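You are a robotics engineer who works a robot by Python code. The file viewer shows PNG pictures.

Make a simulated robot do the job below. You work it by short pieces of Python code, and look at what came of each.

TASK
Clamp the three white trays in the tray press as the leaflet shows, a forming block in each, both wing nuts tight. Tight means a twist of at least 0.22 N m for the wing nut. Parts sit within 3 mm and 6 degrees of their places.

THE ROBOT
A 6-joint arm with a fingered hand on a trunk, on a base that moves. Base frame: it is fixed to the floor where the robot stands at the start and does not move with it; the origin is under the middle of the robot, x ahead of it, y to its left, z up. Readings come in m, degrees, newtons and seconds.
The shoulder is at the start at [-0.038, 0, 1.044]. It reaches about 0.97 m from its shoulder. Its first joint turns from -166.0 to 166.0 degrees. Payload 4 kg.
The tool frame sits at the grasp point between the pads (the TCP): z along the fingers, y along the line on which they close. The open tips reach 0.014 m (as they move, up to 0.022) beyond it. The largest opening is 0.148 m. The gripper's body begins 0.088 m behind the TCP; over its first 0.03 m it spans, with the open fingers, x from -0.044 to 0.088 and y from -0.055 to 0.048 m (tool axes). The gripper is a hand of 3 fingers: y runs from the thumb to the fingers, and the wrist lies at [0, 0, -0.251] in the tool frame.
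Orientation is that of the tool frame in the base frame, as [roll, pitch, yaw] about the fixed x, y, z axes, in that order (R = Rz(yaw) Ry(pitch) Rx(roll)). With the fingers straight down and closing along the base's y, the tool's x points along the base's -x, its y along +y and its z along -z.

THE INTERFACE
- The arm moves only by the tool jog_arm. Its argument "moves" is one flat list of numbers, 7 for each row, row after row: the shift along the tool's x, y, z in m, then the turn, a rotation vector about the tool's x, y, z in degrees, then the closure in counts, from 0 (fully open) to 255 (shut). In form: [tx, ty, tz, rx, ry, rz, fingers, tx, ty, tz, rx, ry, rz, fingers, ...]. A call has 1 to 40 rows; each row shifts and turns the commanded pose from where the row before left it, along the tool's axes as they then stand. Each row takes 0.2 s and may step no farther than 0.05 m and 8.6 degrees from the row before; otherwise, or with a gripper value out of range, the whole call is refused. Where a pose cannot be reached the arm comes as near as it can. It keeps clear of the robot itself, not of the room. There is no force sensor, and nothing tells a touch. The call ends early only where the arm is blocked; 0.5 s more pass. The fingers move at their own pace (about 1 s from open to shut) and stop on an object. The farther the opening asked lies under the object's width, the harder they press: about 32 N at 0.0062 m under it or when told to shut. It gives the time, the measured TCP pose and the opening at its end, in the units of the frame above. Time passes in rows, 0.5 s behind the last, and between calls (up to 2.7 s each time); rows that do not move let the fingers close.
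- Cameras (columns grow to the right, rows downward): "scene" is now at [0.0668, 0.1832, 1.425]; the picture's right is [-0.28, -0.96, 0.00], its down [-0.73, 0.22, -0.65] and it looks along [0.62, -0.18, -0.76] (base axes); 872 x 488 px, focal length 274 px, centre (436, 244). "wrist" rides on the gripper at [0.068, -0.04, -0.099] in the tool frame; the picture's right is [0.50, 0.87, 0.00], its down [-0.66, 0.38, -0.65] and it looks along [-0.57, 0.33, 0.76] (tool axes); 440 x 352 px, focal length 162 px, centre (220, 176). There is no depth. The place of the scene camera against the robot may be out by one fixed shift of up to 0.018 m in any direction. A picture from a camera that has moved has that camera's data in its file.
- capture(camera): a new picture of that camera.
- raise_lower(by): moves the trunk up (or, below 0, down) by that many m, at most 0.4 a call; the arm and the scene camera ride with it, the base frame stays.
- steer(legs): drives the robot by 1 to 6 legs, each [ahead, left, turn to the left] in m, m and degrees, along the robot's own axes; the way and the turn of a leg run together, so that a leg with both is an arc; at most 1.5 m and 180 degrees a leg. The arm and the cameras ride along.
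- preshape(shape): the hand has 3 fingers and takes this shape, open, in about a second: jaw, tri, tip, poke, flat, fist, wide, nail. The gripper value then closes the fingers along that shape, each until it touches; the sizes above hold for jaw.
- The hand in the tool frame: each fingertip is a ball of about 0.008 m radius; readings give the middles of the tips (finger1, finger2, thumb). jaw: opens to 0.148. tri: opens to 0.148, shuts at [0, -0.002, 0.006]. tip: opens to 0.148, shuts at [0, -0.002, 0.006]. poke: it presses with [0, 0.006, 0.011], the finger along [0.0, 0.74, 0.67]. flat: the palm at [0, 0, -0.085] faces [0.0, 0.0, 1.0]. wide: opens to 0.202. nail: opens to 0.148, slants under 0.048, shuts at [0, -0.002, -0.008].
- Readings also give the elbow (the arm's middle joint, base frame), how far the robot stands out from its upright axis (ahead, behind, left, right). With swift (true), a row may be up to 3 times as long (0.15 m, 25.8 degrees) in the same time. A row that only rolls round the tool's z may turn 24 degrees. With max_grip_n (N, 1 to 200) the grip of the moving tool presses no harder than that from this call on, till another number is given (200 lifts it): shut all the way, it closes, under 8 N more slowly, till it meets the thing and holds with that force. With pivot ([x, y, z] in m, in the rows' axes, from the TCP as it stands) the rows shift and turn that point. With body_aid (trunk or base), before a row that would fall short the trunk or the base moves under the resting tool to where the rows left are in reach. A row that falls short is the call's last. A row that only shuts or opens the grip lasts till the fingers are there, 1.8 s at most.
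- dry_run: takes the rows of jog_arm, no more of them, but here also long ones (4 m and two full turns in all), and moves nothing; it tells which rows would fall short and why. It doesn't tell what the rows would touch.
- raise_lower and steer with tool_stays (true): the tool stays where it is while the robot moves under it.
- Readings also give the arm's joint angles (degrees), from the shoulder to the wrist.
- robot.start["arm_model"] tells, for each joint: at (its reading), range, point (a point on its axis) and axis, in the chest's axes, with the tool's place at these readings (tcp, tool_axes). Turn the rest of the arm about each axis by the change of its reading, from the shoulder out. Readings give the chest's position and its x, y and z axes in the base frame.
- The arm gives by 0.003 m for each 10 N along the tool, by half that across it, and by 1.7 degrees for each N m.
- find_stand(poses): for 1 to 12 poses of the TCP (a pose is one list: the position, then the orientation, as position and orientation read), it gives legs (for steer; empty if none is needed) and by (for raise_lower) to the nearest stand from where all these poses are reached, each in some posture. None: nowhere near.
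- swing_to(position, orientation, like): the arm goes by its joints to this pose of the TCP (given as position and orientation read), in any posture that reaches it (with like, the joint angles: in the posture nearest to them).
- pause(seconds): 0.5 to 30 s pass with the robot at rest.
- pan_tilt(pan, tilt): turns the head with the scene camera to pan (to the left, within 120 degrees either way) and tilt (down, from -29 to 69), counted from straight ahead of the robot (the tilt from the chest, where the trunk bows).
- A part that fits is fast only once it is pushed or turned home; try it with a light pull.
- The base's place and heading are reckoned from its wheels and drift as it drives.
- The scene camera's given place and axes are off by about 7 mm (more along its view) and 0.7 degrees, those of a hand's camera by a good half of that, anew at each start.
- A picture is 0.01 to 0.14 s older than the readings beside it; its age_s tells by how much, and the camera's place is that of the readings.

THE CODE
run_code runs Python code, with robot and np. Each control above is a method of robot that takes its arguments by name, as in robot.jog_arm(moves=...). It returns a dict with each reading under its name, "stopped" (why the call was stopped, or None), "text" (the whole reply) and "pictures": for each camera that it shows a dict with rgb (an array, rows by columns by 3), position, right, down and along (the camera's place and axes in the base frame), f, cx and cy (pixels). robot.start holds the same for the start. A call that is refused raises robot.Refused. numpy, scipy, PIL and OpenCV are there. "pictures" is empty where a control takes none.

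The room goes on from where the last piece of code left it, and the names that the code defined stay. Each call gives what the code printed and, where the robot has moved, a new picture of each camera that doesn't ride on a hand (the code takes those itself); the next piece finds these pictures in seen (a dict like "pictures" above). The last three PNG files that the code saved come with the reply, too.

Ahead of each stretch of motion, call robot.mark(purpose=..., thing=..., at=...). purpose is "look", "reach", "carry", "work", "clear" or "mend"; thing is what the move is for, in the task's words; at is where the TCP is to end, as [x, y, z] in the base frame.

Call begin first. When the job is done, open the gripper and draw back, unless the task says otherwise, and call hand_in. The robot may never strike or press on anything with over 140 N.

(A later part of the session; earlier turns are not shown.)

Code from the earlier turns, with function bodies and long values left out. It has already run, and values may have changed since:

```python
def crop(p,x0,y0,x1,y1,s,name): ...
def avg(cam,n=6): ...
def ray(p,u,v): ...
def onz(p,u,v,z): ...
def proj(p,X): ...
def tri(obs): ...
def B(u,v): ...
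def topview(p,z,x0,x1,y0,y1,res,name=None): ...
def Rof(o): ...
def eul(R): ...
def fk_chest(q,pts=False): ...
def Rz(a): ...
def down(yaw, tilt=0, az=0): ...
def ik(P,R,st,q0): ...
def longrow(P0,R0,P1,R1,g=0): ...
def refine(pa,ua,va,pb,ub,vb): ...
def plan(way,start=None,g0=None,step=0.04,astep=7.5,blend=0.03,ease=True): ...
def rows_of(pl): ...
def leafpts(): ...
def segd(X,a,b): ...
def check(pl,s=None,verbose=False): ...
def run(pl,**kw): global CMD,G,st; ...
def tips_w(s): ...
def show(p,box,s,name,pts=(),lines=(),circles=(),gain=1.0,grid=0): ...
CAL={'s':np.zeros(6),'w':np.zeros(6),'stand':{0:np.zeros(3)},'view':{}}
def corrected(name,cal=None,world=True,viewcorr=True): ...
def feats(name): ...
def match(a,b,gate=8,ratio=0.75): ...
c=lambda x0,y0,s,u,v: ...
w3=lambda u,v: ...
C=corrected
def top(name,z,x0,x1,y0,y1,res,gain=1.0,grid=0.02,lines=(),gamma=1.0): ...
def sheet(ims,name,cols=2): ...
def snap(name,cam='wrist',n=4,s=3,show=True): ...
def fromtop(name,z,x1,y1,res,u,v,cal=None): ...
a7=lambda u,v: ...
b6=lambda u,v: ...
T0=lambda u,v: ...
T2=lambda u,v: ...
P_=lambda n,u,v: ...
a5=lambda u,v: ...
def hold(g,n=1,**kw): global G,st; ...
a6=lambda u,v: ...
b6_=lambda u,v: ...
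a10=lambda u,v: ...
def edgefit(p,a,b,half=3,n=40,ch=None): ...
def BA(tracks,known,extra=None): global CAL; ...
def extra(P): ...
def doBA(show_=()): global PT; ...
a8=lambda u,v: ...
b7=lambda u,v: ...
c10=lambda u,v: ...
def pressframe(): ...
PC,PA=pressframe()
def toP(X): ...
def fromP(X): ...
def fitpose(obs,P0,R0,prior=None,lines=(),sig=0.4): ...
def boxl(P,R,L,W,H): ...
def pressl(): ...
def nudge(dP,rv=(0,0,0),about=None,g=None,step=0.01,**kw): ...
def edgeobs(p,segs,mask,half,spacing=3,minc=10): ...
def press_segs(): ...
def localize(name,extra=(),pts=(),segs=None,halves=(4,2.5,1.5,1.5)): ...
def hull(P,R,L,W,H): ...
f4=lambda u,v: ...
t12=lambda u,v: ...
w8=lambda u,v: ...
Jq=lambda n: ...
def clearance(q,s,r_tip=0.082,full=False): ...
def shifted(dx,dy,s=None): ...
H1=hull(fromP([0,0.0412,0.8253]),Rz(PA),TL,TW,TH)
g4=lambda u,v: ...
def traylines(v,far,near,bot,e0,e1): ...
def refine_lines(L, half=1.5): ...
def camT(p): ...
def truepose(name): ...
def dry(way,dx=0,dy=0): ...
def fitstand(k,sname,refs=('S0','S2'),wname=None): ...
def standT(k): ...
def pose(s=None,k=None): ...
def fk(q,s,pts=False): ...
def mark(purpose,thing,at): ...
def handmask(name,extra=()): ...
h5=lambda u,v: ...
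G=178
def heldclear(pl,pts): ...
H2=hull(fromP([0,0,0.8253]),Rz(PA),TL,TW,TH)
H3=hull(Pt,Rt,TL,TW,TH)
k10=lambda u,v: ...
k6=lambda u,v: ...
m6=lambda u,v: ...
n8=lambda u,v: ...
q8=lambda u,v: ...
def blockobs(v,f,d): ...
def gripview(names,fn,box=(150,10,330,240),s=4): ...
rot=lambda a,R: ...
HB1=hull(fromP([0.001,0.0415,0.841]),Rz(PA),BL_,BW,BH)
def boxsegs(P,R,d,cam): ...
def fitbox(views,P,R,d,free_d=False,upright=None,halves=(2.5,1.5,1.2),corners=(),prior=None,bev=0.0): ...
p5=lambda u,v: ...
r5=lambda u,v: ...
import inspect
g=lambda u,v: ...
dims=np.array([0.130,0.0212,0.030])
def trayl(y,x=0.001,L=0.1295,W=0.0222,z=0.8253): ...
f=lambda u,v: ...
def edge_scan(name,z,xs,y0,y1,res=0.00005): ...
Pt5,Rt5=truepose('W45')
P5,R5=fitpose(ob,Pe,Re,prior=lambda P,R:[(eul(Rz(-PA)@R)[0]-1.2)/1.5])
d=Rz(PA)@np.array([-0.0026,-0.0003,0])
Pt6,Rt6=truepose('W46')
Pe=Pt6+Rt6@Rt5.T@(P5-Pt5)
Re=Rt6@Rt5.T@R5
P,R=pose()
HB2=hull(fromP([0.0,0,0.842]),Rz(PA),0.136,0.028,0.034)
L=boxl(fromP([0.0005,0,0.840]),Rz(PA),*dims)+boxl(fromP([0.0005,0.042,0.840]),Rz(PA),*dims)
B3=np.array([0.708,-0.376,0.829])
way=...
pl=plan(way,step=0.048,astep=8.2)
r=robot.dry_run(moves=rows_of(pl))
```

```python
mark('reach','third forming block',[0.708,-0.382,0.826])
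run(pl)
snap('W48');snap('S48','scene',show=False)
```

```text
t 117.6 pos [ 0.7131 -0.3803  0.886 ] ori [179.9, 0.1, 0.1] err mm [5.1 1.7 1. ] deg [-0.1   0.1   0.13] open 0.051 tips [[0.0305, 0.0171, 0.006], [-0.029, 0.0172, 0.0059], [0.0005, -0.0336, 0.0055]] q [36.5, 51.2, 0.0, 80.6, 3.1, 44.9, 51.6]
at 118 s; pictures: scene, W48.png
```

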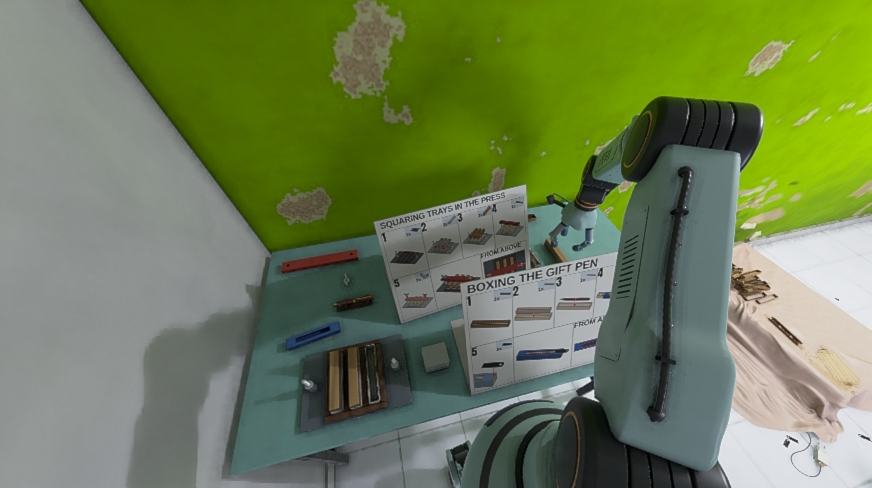

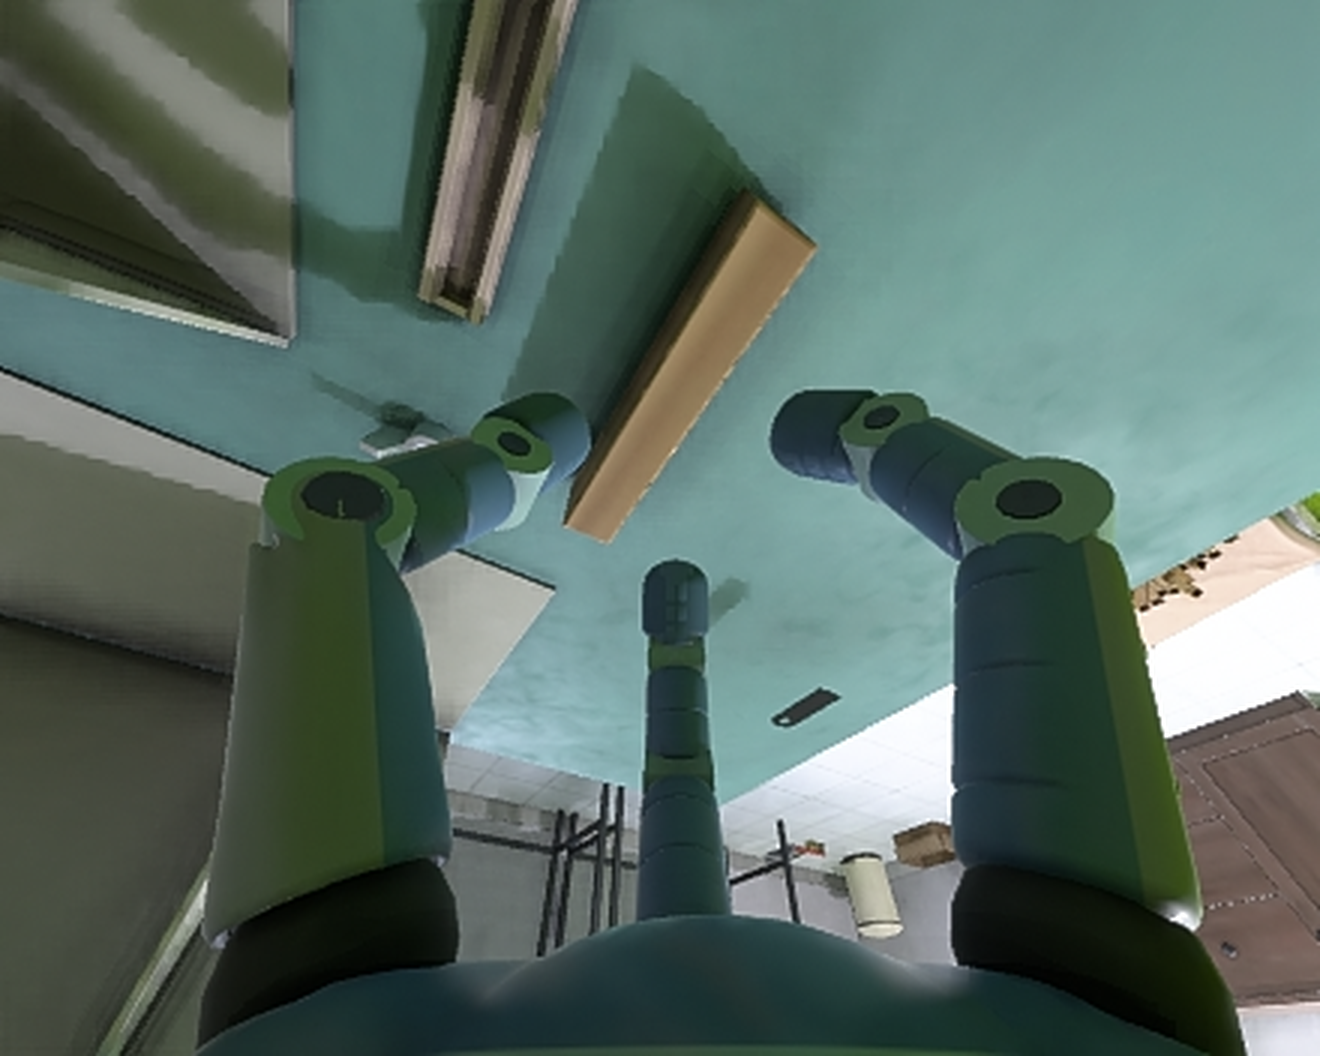

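```python
g=lambda u,v:(u/3,v/3)
cor=[('W48',(-1,-1,0),g(742,188)),('W48',(-1,-1,1),g(757,197)),('W48',(-1,1,1),g(818,245)),('W48',(1,-1,1),g(564,524)),('W48',(1,1,1),g(609,544))]
P3,R3,d=fitbox(['W48'],B3,Rz(180),dims,corners=cor);print(P3,eul(R3))
P3b,R3b,d=fitbox(['W48'],B3,Rz(180),dims,corners=cor,upright=0.7986,free_d=True);print(P3b,eul(R3b))
a=show(C('W48'),(170,45,290,195),7,None,lines=boxl(P3,R3,*dims),gain=1.3)
b=show(C('W48'),(90,90,210,240),7,None,gain=1.3)
sheet([a,b],'w48_a.png')
print(pose())
```

```text
n [33 52 10  5  7] rms 0.29 sd [0.27 0.28 0.68] [0.52 0.66 0.25] dims [0.13   0.0212 0.03  ]
[ 0.7058 -0.3784  0.8286] [ -0.6826  -0.1356 179.2905]
n [33 52 10  5  7] rms 0.25 sd [0.77 0.31 1.7 ] [0.01 0.01 0.14] dims [0.1314 0.0221 0.0284]
[ 0.705  -0.3784  0.827 ] [  0.      -0.     179.3183]
(array([ 0.7131, -0.3803,  0.886 ]), array([[ 1.    ,  0.0022, -0.0017],
       [ 0.0022, -1.    , -0.0017],
       [-0.0017,  0.0017, -1.    ]]))
at 118 s; pictures: w48_a.png
```

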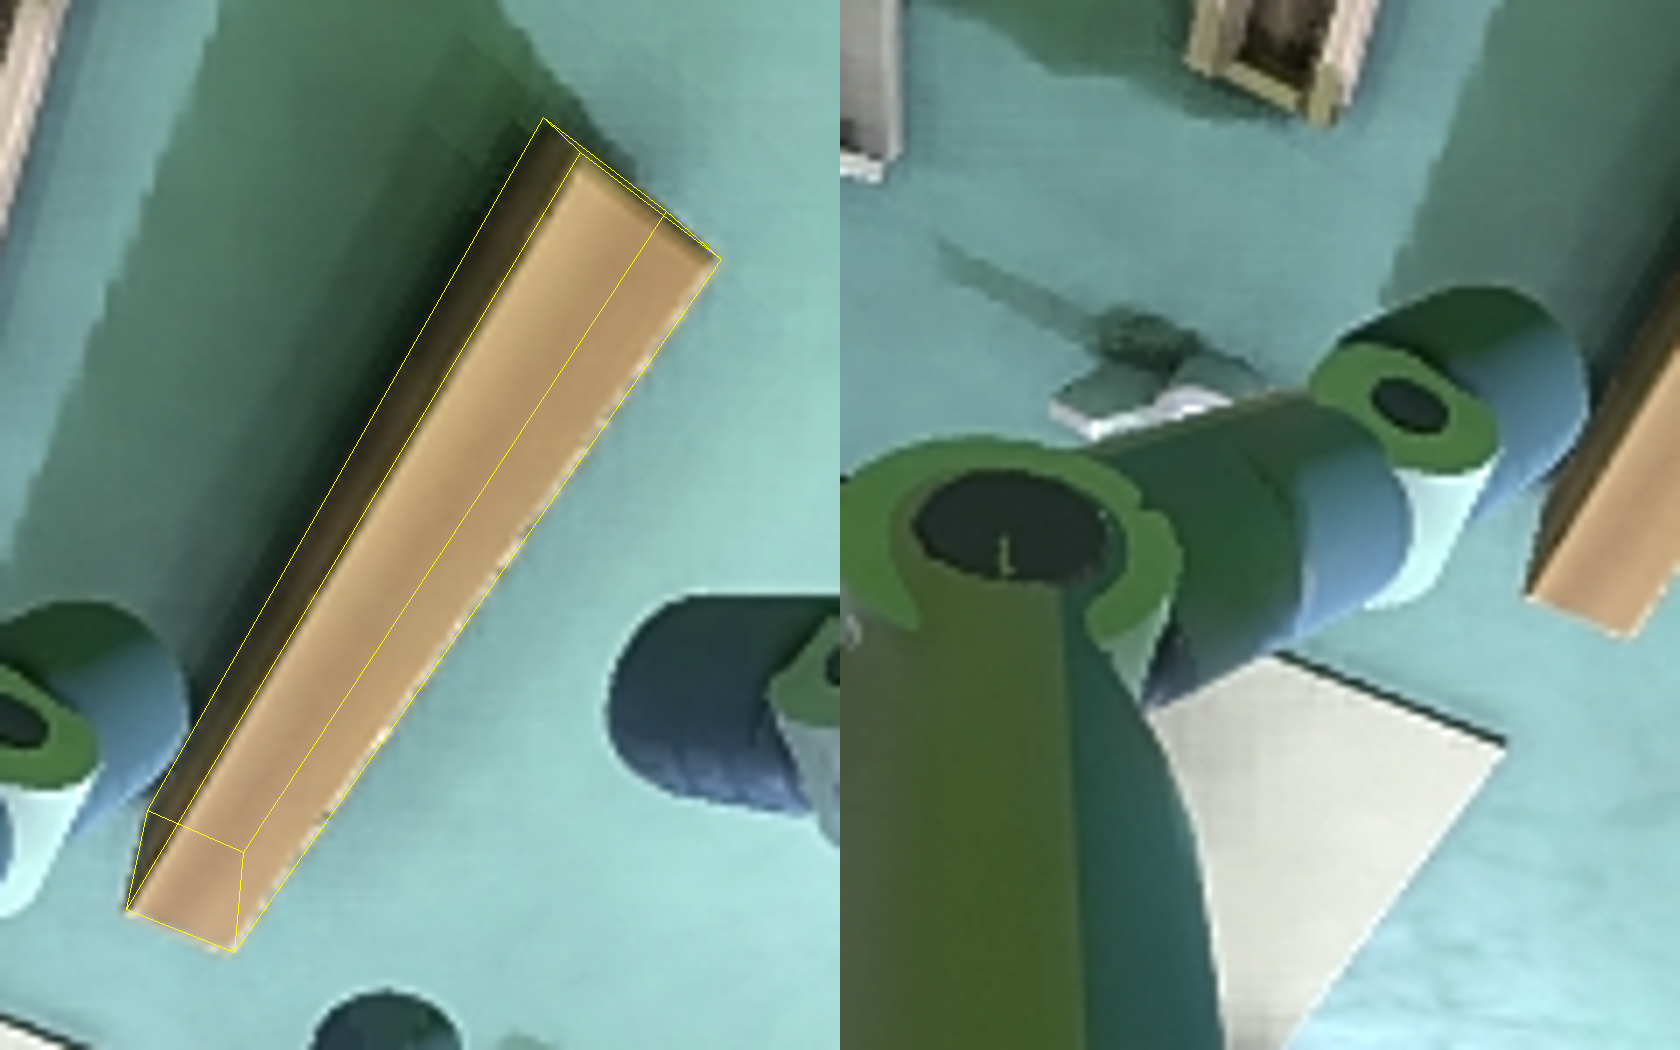

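```python
Pg=np.array([0.7058,-0.3844,0.8264]);Rg=down(-0.7)
pl=plan([(Pg+[0,0,0.025],Rg,170),(Pg,Rg,175)],step=0.022,blend=0.008);check(pl)
run(pl)
hold(206,5,max_grip_n=5)
snap('W49')
Pt,Rt=truepose('W49')
P3,R3,d=fitbox(['W49'],P3,R3,dims,halves=(5,3,2,1.5,1.2));print(P3,eul(R3),Rt.T@(P3-Pt))
a=show(C('W49'),(160,30,330,230),6,'w49_a.png',lines=boxl(P3,R3,*dims),gain=1.3)
```

```text
rows 4 ik err 0.0 leaflet clearance ('th', 0.068, array([ 0.71 , -0.382,  0.874])) q end [37. 58.  0. 80.  4. 40. 51.]
t 118.9 pos [ 0.7035 -0.3838  0.8274] ori [179.9, 0.1, -0.6] err mm [-2.3  0.6  1. ] deg [-0.1   0.1   0.13] open 0.0455 tips [[0.0271, 0.0154, 0.0065], [-0.0278, 0.0163, 0.0061], [-0.0002, -0.0314, 0.0055]] q [37.0, 57.2, 0.0, 80.2, 3.5, 39.5, 51.4]
t 120.6 stopped None pos [0.7048, -0.3903, 0.8269] [179.8, 0.1, -0.6] open 0.0299 tips [[0.0154, 0.0112, 0.0044], [-0.0165, 0.0108, 0.004], [0.0003, -0.0239, 0.0063]]
n [36 30 16  6 11 11] rms 0.23 sd [0.09 0.34 0.49] [0.62 0.44 0.19] dims [0.13   0.0212 0.03  ]
[ 0.7052 -0.3782  0.8301] [  0.6516  -0.0178 179.4507] [ 0.0036 -0.0049 -0.0028]
at 121 s; pictures: scene, W49.png, w49_a.png
```

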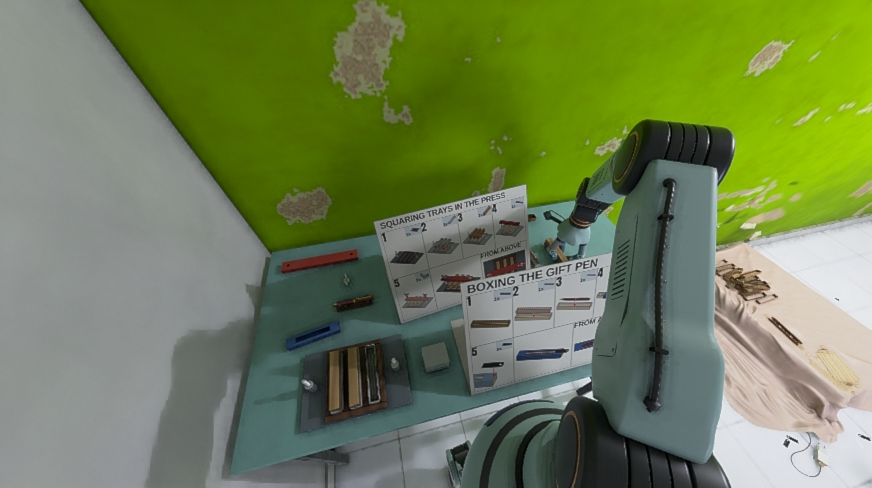

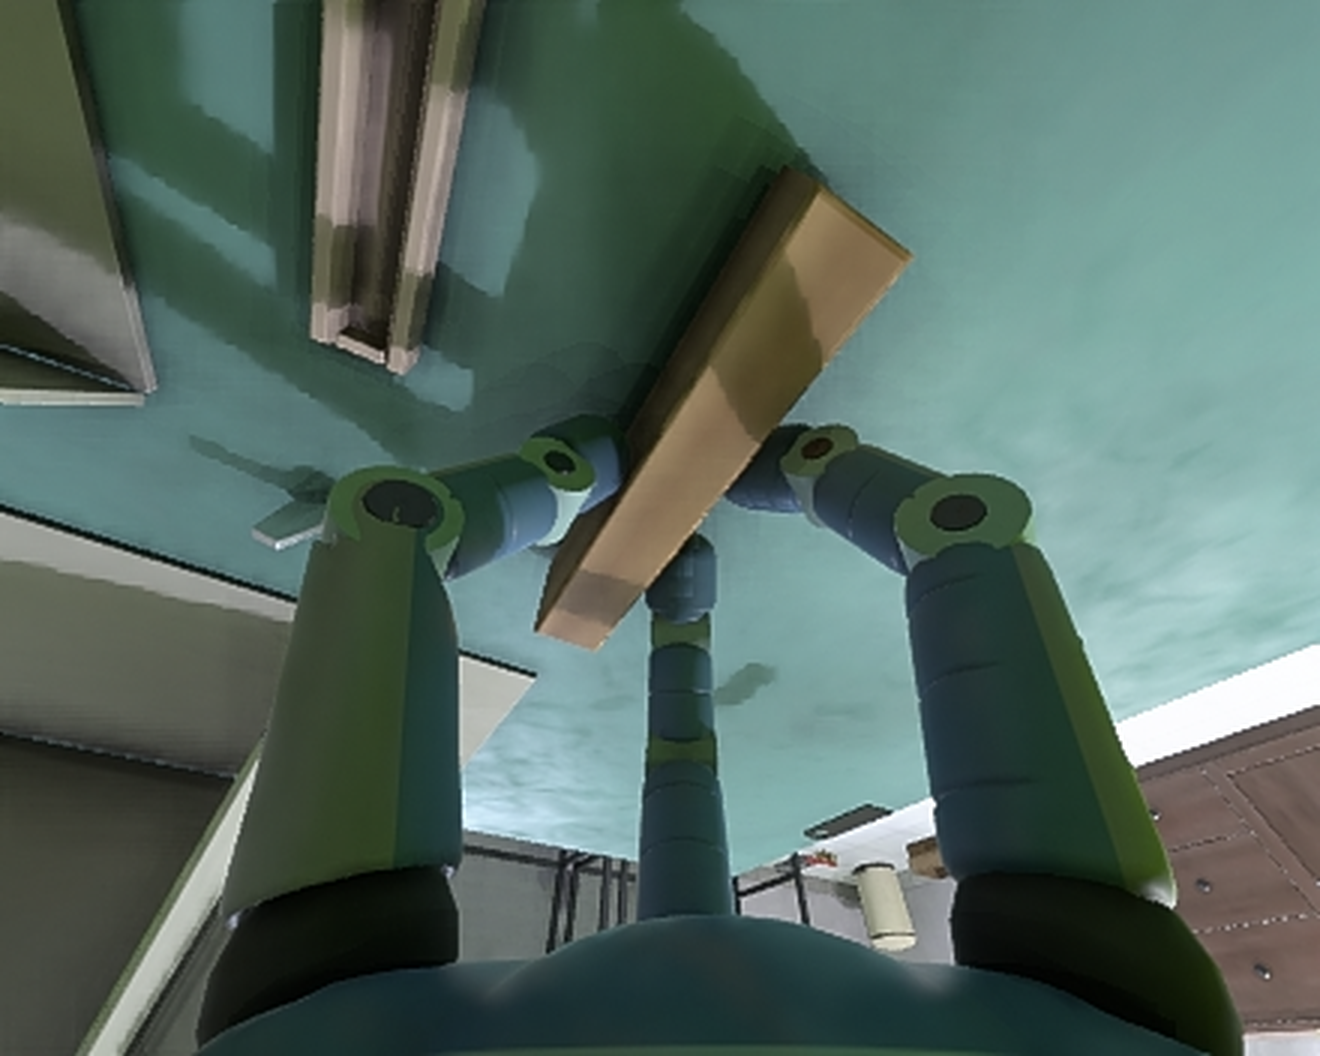

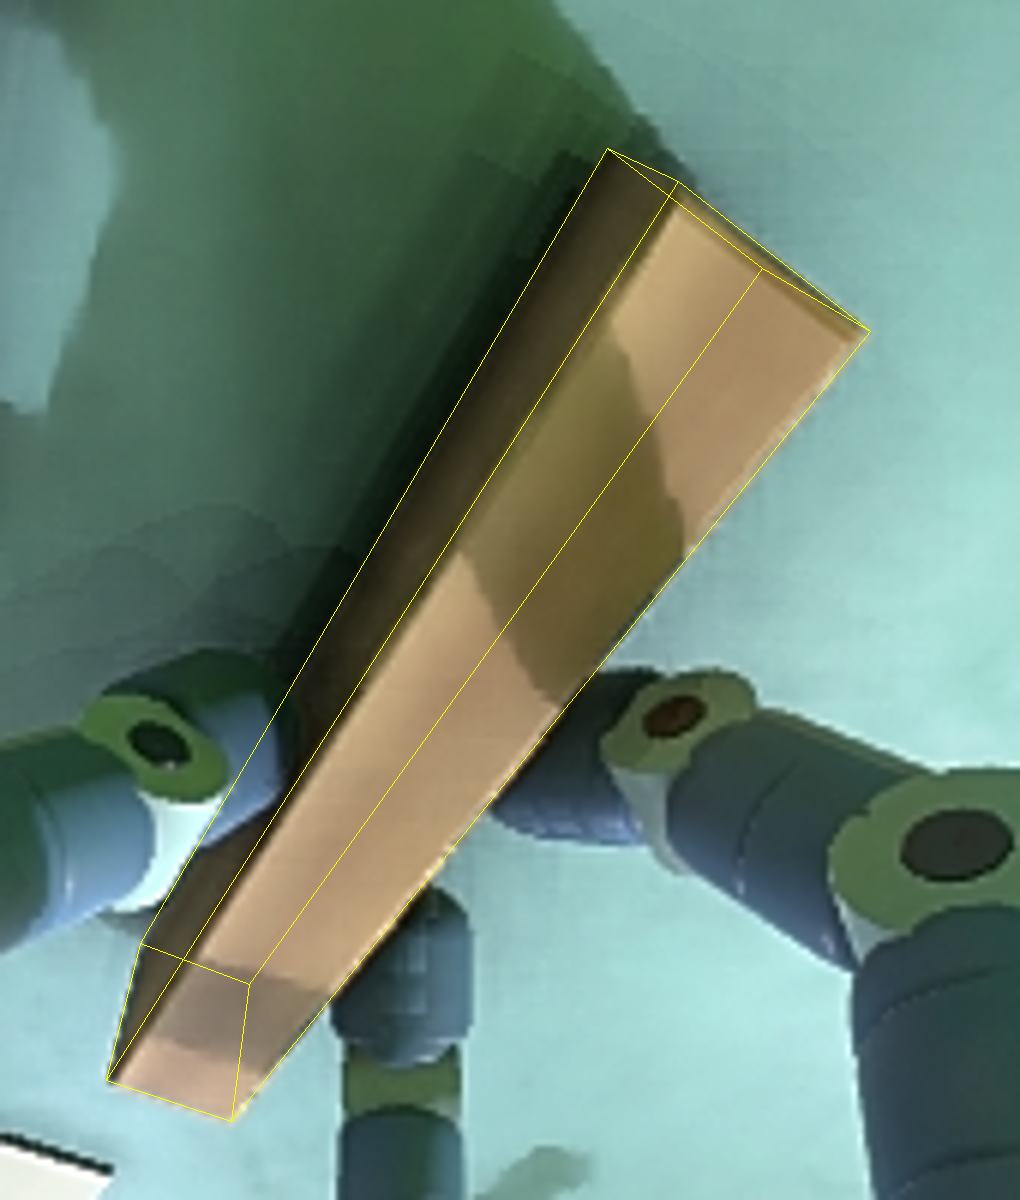

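```python
relP3=Rt.T@(P3-Pt);relR3=Rt.T@R3
mark('carry','third forming block',[0.512,0.253,0.848])
P,R=pose()
pl=plan([(P+[0,0,0.02],R,G),(P+[0,0.002,0.14],R,G)],step=0.04);check(pl);run(pl)
snap('W50')
Pt,Rt=truepose('W50')
P3,R3,d=fitbox(['W50'],Pt+Rt@relP3,Rt@relR3,dims,halves=(5,3,2,1.5,1.2));print(P3,eul(R3),Rt.T@(P3-Pt))
a=show(C('W50'),(160,30,330,230),6,'w50_a.png',lines=boxl(P3,R3,*dims),gain=1.3)
```

```text
rows 5 ik err 0.0 leaflet clearance ('cam', 0.072, array([ 0.704, -0.383,  0.887])) q end [37. 43.  0. 82.  3. 52. 52.]
t 122.0 pos [ 0.7022 -0.3842  0.9684] ori [179.8, 0.0, -0.7] err mm [-1.4 -2.4  1.5] deg [-0.  -0.1 -0.1] open 0.0294 tips [[0.0168, 0.0099, 0.005], [-0.0165, 0.0096, 0.0035], [0.0003, -0.0239, 0.0063]] q [37.7, 42.8, 0.0, 82.0, 2.9, 52.0, 51.7]
n [37 30 16  5 11 11] rms 0.24 sd [0.09 0.31 0.47] [0.55 0.43 0.16] dims [0.13   0.0212 0.03  ]
[ 0.7051 -0.3762  0.9714] [   2.7333   -0.4602 -179.6883] [ 0.0038 -0.0062 -0.0028]
at 122 s; pictures: scene, W50.png, w50_a.png
```

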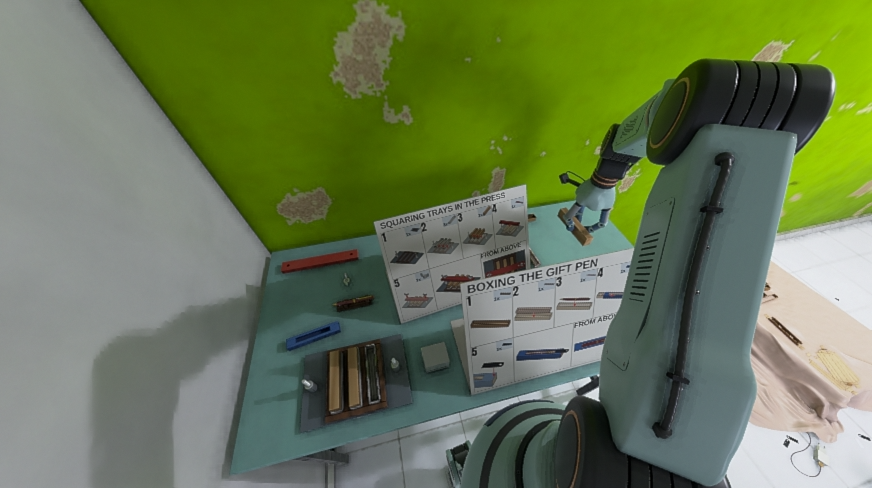

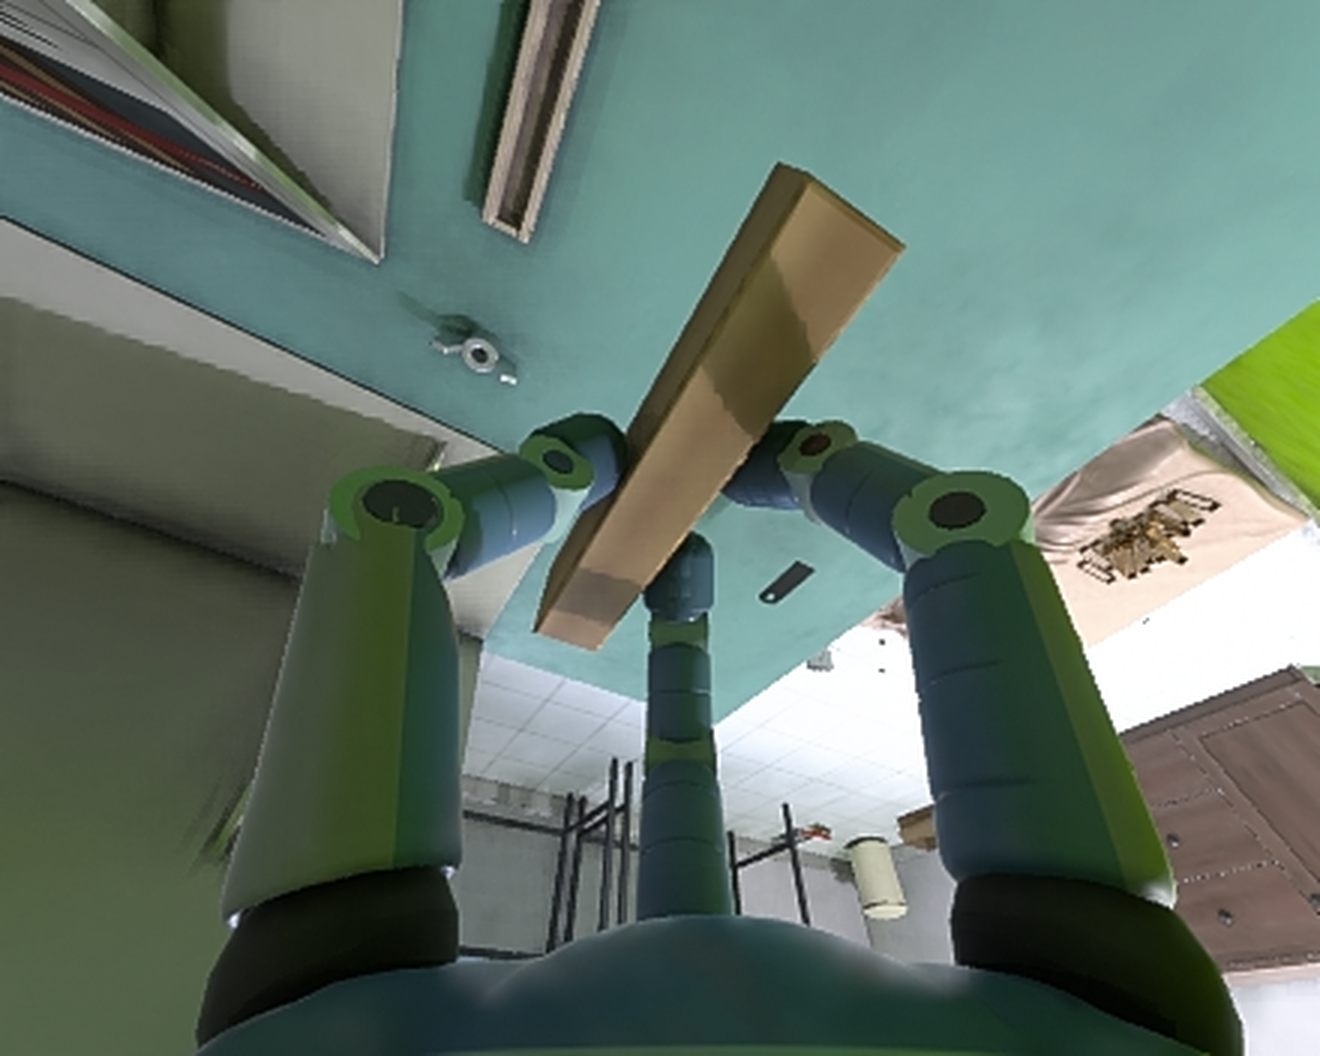

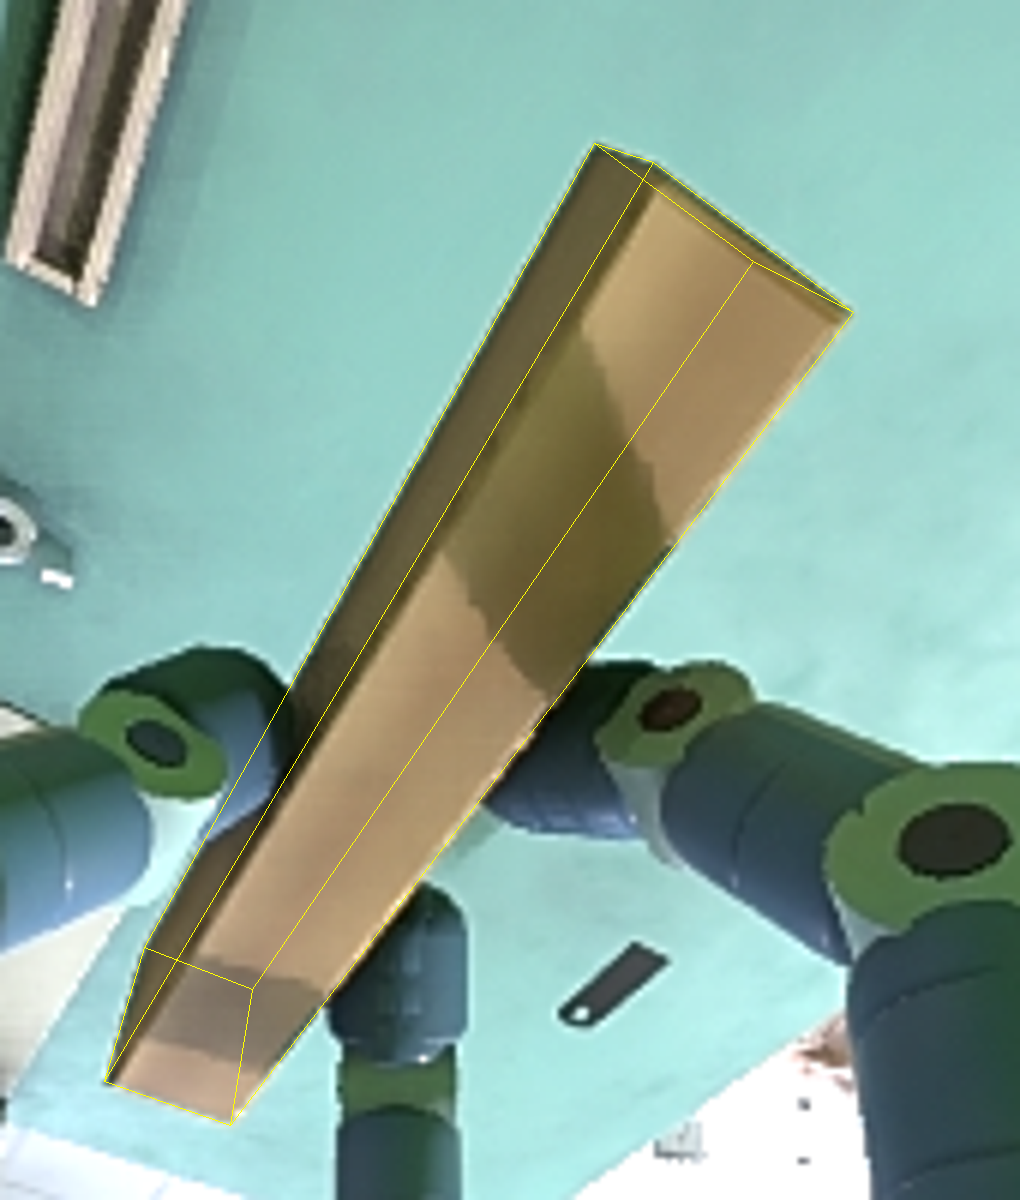

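```python
relP3=Rt.T@(P3-Pt);relR3=Rt.T@R3
Rtar=Rz(PA+180)@Rof([1.0,0,0]);Rh=Rtar@relR3.T
Ph=fromP([0.0,-0.042,0.8253+0.030+0.018])-Rh@relP3
print(Ph,eul(Rh))
way=[((0.695,-0.36,1.09),down(-0.7),G),((0.675,-0.25,1.145),down(-1),G),((0.64,-0.03,1.155),down(-1.5),G),((0.575,0.14,1.145),down(-2),G),((0.52,0.245,1.04),Rh,G),(Ph+[0,0,0.06],Rh,G),(Ph,Rh,G)]
pl=plan(way,step=0.042,blend=0.04);qs=check(pl,verbose=False)
hp=[relP3+relR3@np.array([a,b,z]) for a in np.linspace(-.065,.065,7) for b in(-.011,.011) for z in(0,-0.03)]
print(heldclear(pl,hp),qs[:,6].max(),qs[:,5].min())
r=robot.dry_run(moves=rows_of(pl));print(r['text'])
run(pl)
snap('W51')
HB3=hull(Ph+Rh@relP3,Rtar,0.14,0.03,0.035)
localize('W51',[H1,H2,H3,HB1,HB2,HB3])
```

```text
[0.5085 0.2532 0.8703] [-178.4074   -0.5304   -3.8253]
rows 25 ik err 0.0 leaflet clearance ('f2t', 0.072, array([0.607, 0.056, 1.15 ])) q end [-44.  35.   0. 127.  -9.  14. 146.]
0.05982742554916046 146.3680833361037 14.341402330745234
every row is in reach
fingertips at the last pose, as now bent (base frame): [[0.524, 0.237, 0.866], [0.491, 0.239, 0.867], [0.511, 0.271, 0.866]]
t 127.4 pos [0.508  0.2532 0.87  ] ori [-178.3, -0.6, -3.7] err mm [-0.5 -0.1 -0.3] deg [ 0.1  -0.08  0.15] open 0.0289 tips [[0.0174, 0.0107, 0.0061], [-0.0193, 0.0119, 0.006], [0.0003, -0.0239, 0.0063]] q [-44.1, 34.3, 0.0, 126.9, -8.4, 14.3, 146.2]
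W51 corr mm [0.4 1.6 0.1] deg [-0.08 -0.1  -0.12] n [17 14  3 19  1  0 26 40] med 0.39 sd [0.41 0.53 0.39]
at 127 s; pictures: scene, W51.png
```

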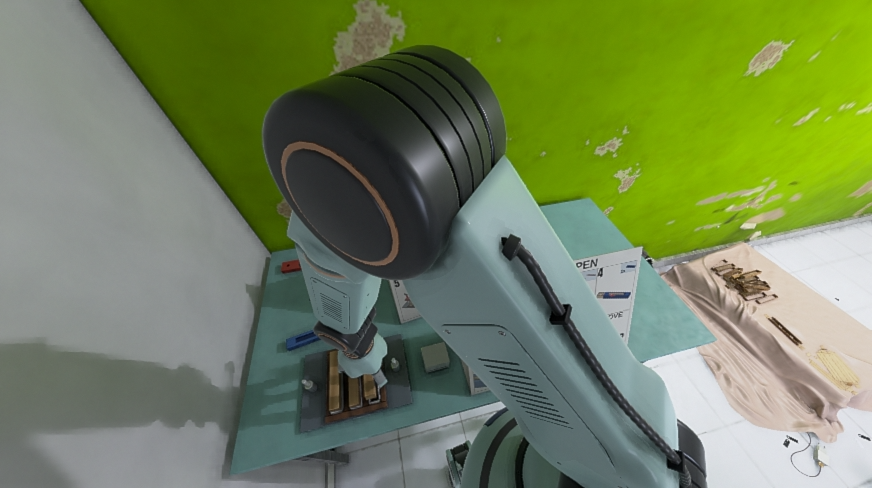

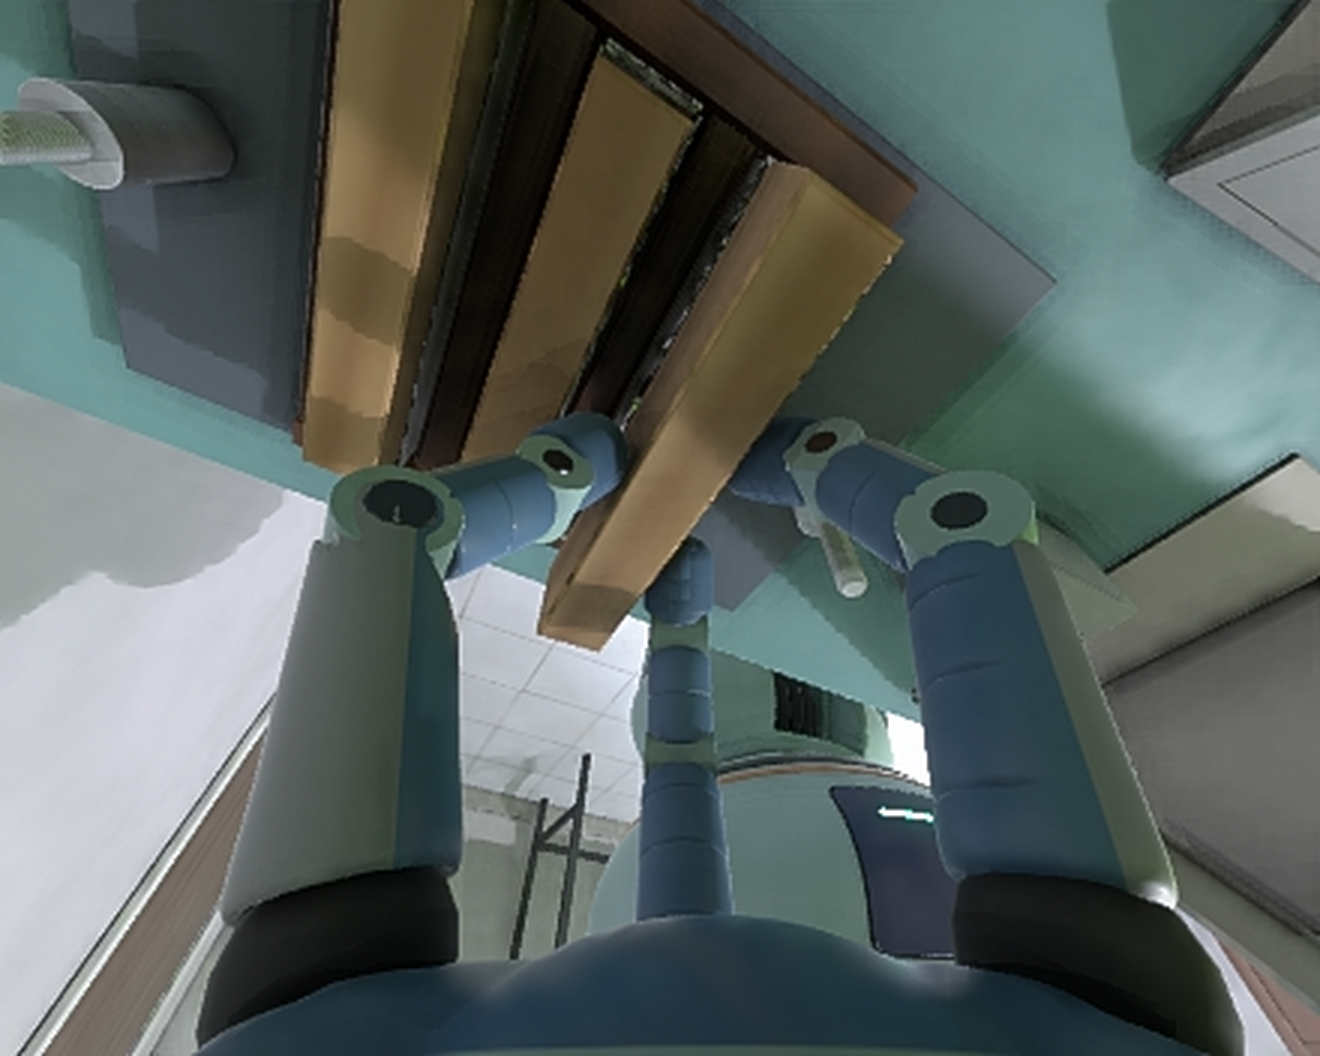

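```python
Pt,Rt=truepose('W51')
cor=[('W51',(-1,-1,0),g(777,162)),('W51',(-1,-1,1),g(805,166)),('W51',(-1,1,1),g(904,242)),('W51',(1,-1,1),g(537,632)),('W51',(1,1,1),g(597,652))]
P3,R3,d=fitbox(['W51'],Pt+Rt@relP3,Rt@relR3,dims,corners=cor);print(toP(P3),eul(Rz(-PA-180)@R3),Rt.T@(P3-Pt))
for a in(-1,1):
    for b in(-1,1):print(a,b,toP(P3+R3@(np.array([a/2,b/2,-1])*dims)))
a=show(C('W51'),(80,0,370,230),5,'w51_a.png',lines=boxl(P3,R3,*dims)+pressl()+trayl(-0.042,0)+boxl(fromP([0.0005,0,0.840]),Rz(PA),*dims)[:1]+boxl(fromP([0.0005,0.042,0.840]),Rz(PA),*dims)[:1],gain=1.8)
a=show(C('W51'),(180,0,320,150),9,'w51_b.png',gain=2.2)
```

```text
n [37 30 16  6 11 11] rms 0.39 sd [0.09 0.23 0.39] [0.45 0.35 0.15] dims [0.13   0.0212 0.03  ]
[-0.002  -0.0385  0.8736] [-0.7517 -0.5992  0.4701] [ 0.0043 -0.0057 -0.0023]
-1 -1 [ 0.0626 -0.027   0.8431]
-1 1 [ 0.0628 -0.0482  0.8428]
1 -1 [-0.0674 -0.0281  0.8444]
1 1 [-0.0672 -0.0493  0.8442]
at 127 s; pictures: w51_a.png, w51_b.png
```

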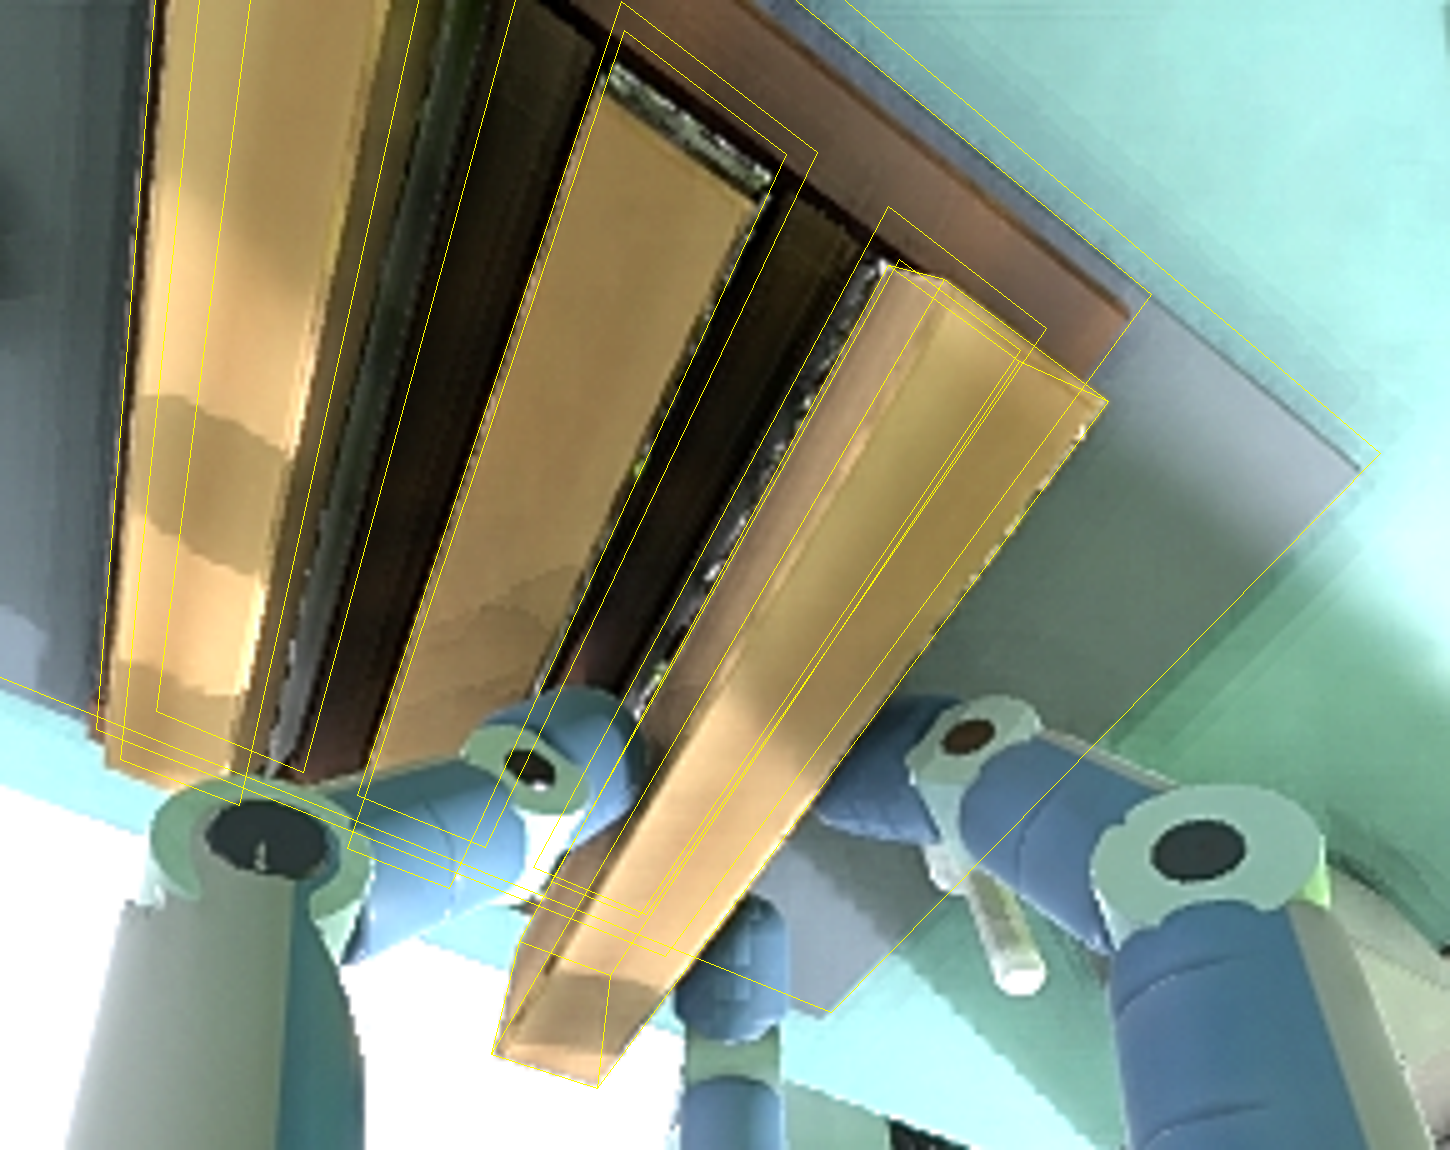

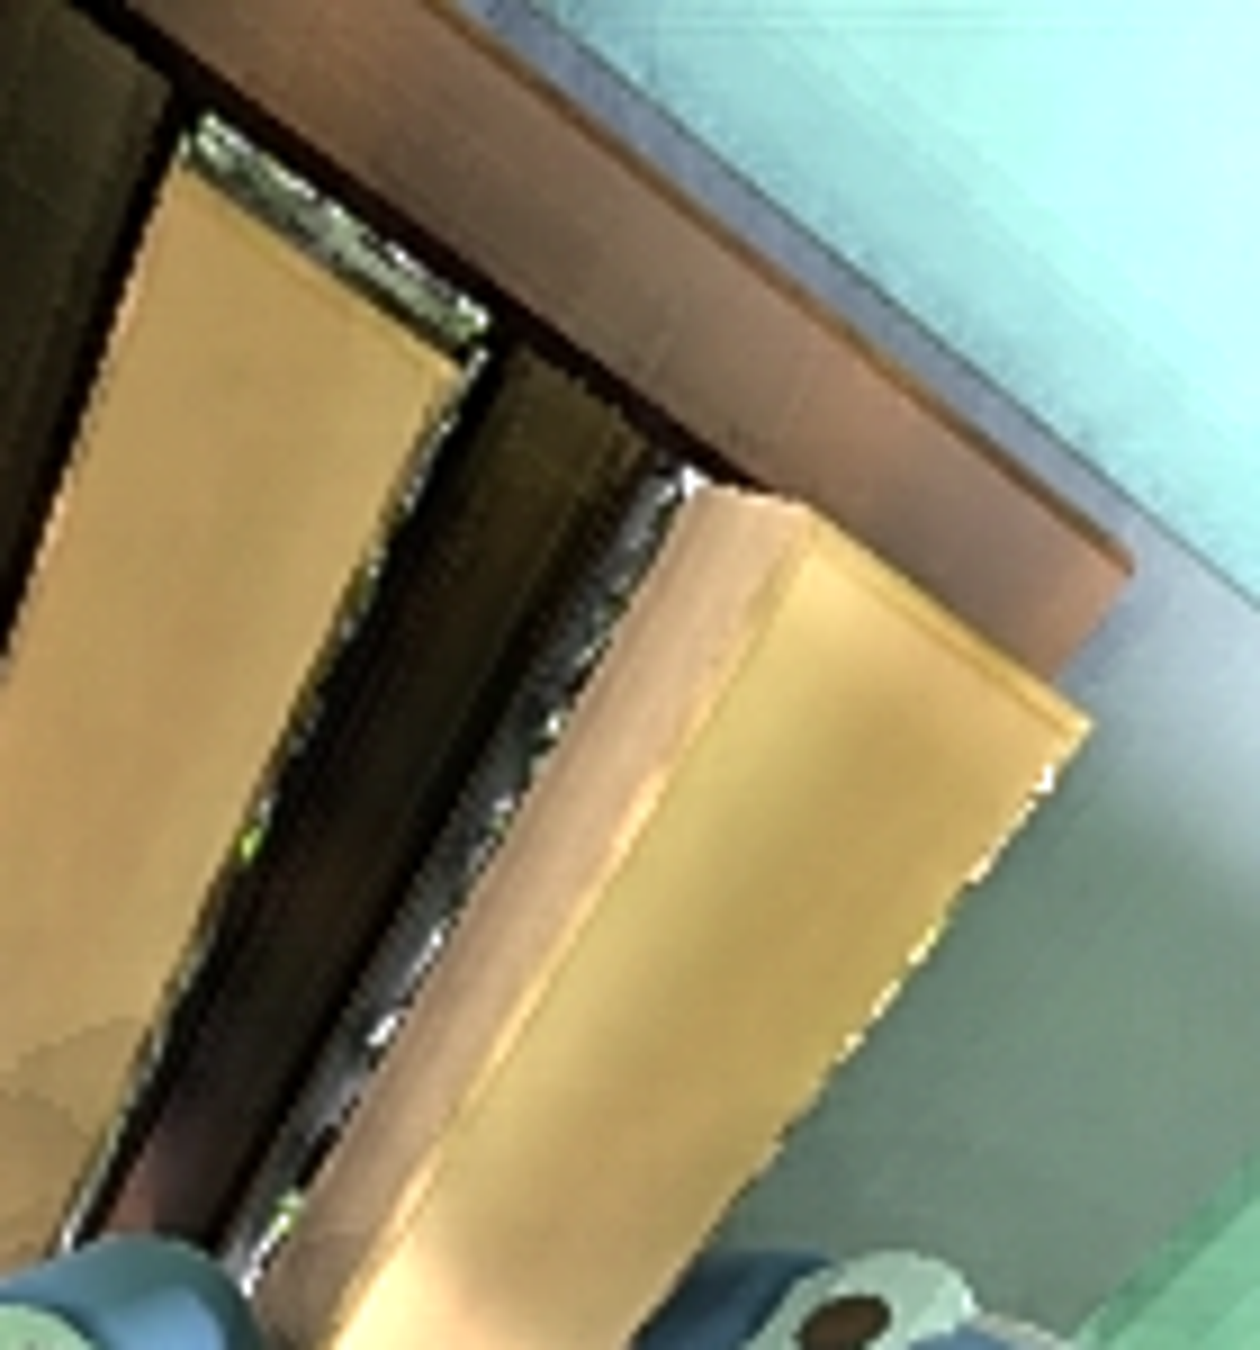

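```python
print(CAL['w'],{k:v.round(4) for k,v in CAL['view'].items() if k in('W29','W30','W31','W32','W33','W34','W35','W36')})
h=lambda u,v:c(80,0,5,u,v)
CAL['view']['W51']=np.zeros(6)
pts=[(PT['plateBR'],h(1360,468)),(PT['frameBR'],h(1130,318)),(fromP([-0.0845,0.124,0.8088]),g(128,368)),(fromP([-0.0845,-0.124,0.8088]),g(735,612))]
localize('W51',[H1,H2,H3,HB1,HB2,HB3],pts=pts,halves=(2.5,1.5,1.5))
for X,uv in pts:print(proj(C('W51'),X)-uv)
Pt,Rt=truepose('W51');print(Pt,pose()[0])
P3,R3,d=fitbox(['W51'],Pt+Rt@relP3,Rt@relR3,dims,corners=cor);print(toP(P3),eul(Rz(-PA-180)@R3),Rt.T@(P3-Pt))
for a in(-1,1):
    for b in(-1,1):print(a,b,toP(P3+R3@(np.array([a/2,b/2,-1])*dims)))
a=show(C('W51'),(30,0,370,230),5,'w51_c.png',lines=boxl(P3,R3,*dims)+pressl()+trayl(-0.042,0)+boxl(fromP([0.0005,0,0.840]),Rz(PA),*dims)[:1]+boxl(fromP([0.0005,0.042,0.840]),Rz(PA),*dims)[:1],gain=1.8)
```

```text
[-0.0049  0.0009  0.0046  0.0005 -0.0045  0.0071] {'W29': array([-0.0004, -0.0003, -0.0007, -0.0021,  0.0024, -0.002 ]), 'W30': array([-0.0008, -0.0008, -0.0006, -0.0025,  0.0002,  0.0002]), 'W31': array([ 0.0005, -0.0003, -0.0008, -0.0014, -0.0009, -0.0024]), 'W32': array([ 0.0002, -0.001 , -0.0012, -0.0011,  0.0021,  0.0047]), 'W36': array([ 0.0007, -0.0026, -0.0004,  0.0008,  0.004 ,  0.0003])}
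W51 corr mm [2.3 1.5 0.6] deg [-0.12 -0.43  0.01] n [18 12 41 13  1  0 28 41] med 0.27 sd [0.37 0.41 0.23]
[0.2406 0.2665]
[ 0.9699 -0.6575]
[0.8442 0.3743]
[-0.1983 -0.2144]
[0.5088 0.2569 0.8713] [0.508  0.2532 0.87  ]
n [37 30 16  6 11 11] rms 0.39 sd [0.09 0.23 0.39] [0.45 0.35 0.15] dims [0.13   0.0212 0.03  ]
[ 0.0005 -0.0387  0.8738] [-0.7259 -0.2652  0.6051] [ 0.0043 -0.0057 -0.0023]
-1 -1 [ 0.0653 -0.027   0.8437]
-1 1 [ 0.0655 -0.0482  0.8434]
1 -1 [-0.0647 -0.0284  0.8443]
1 1 [-0.0645 -0.0496  0.844 ]
at 127 s; pictures: w51_c.png
```

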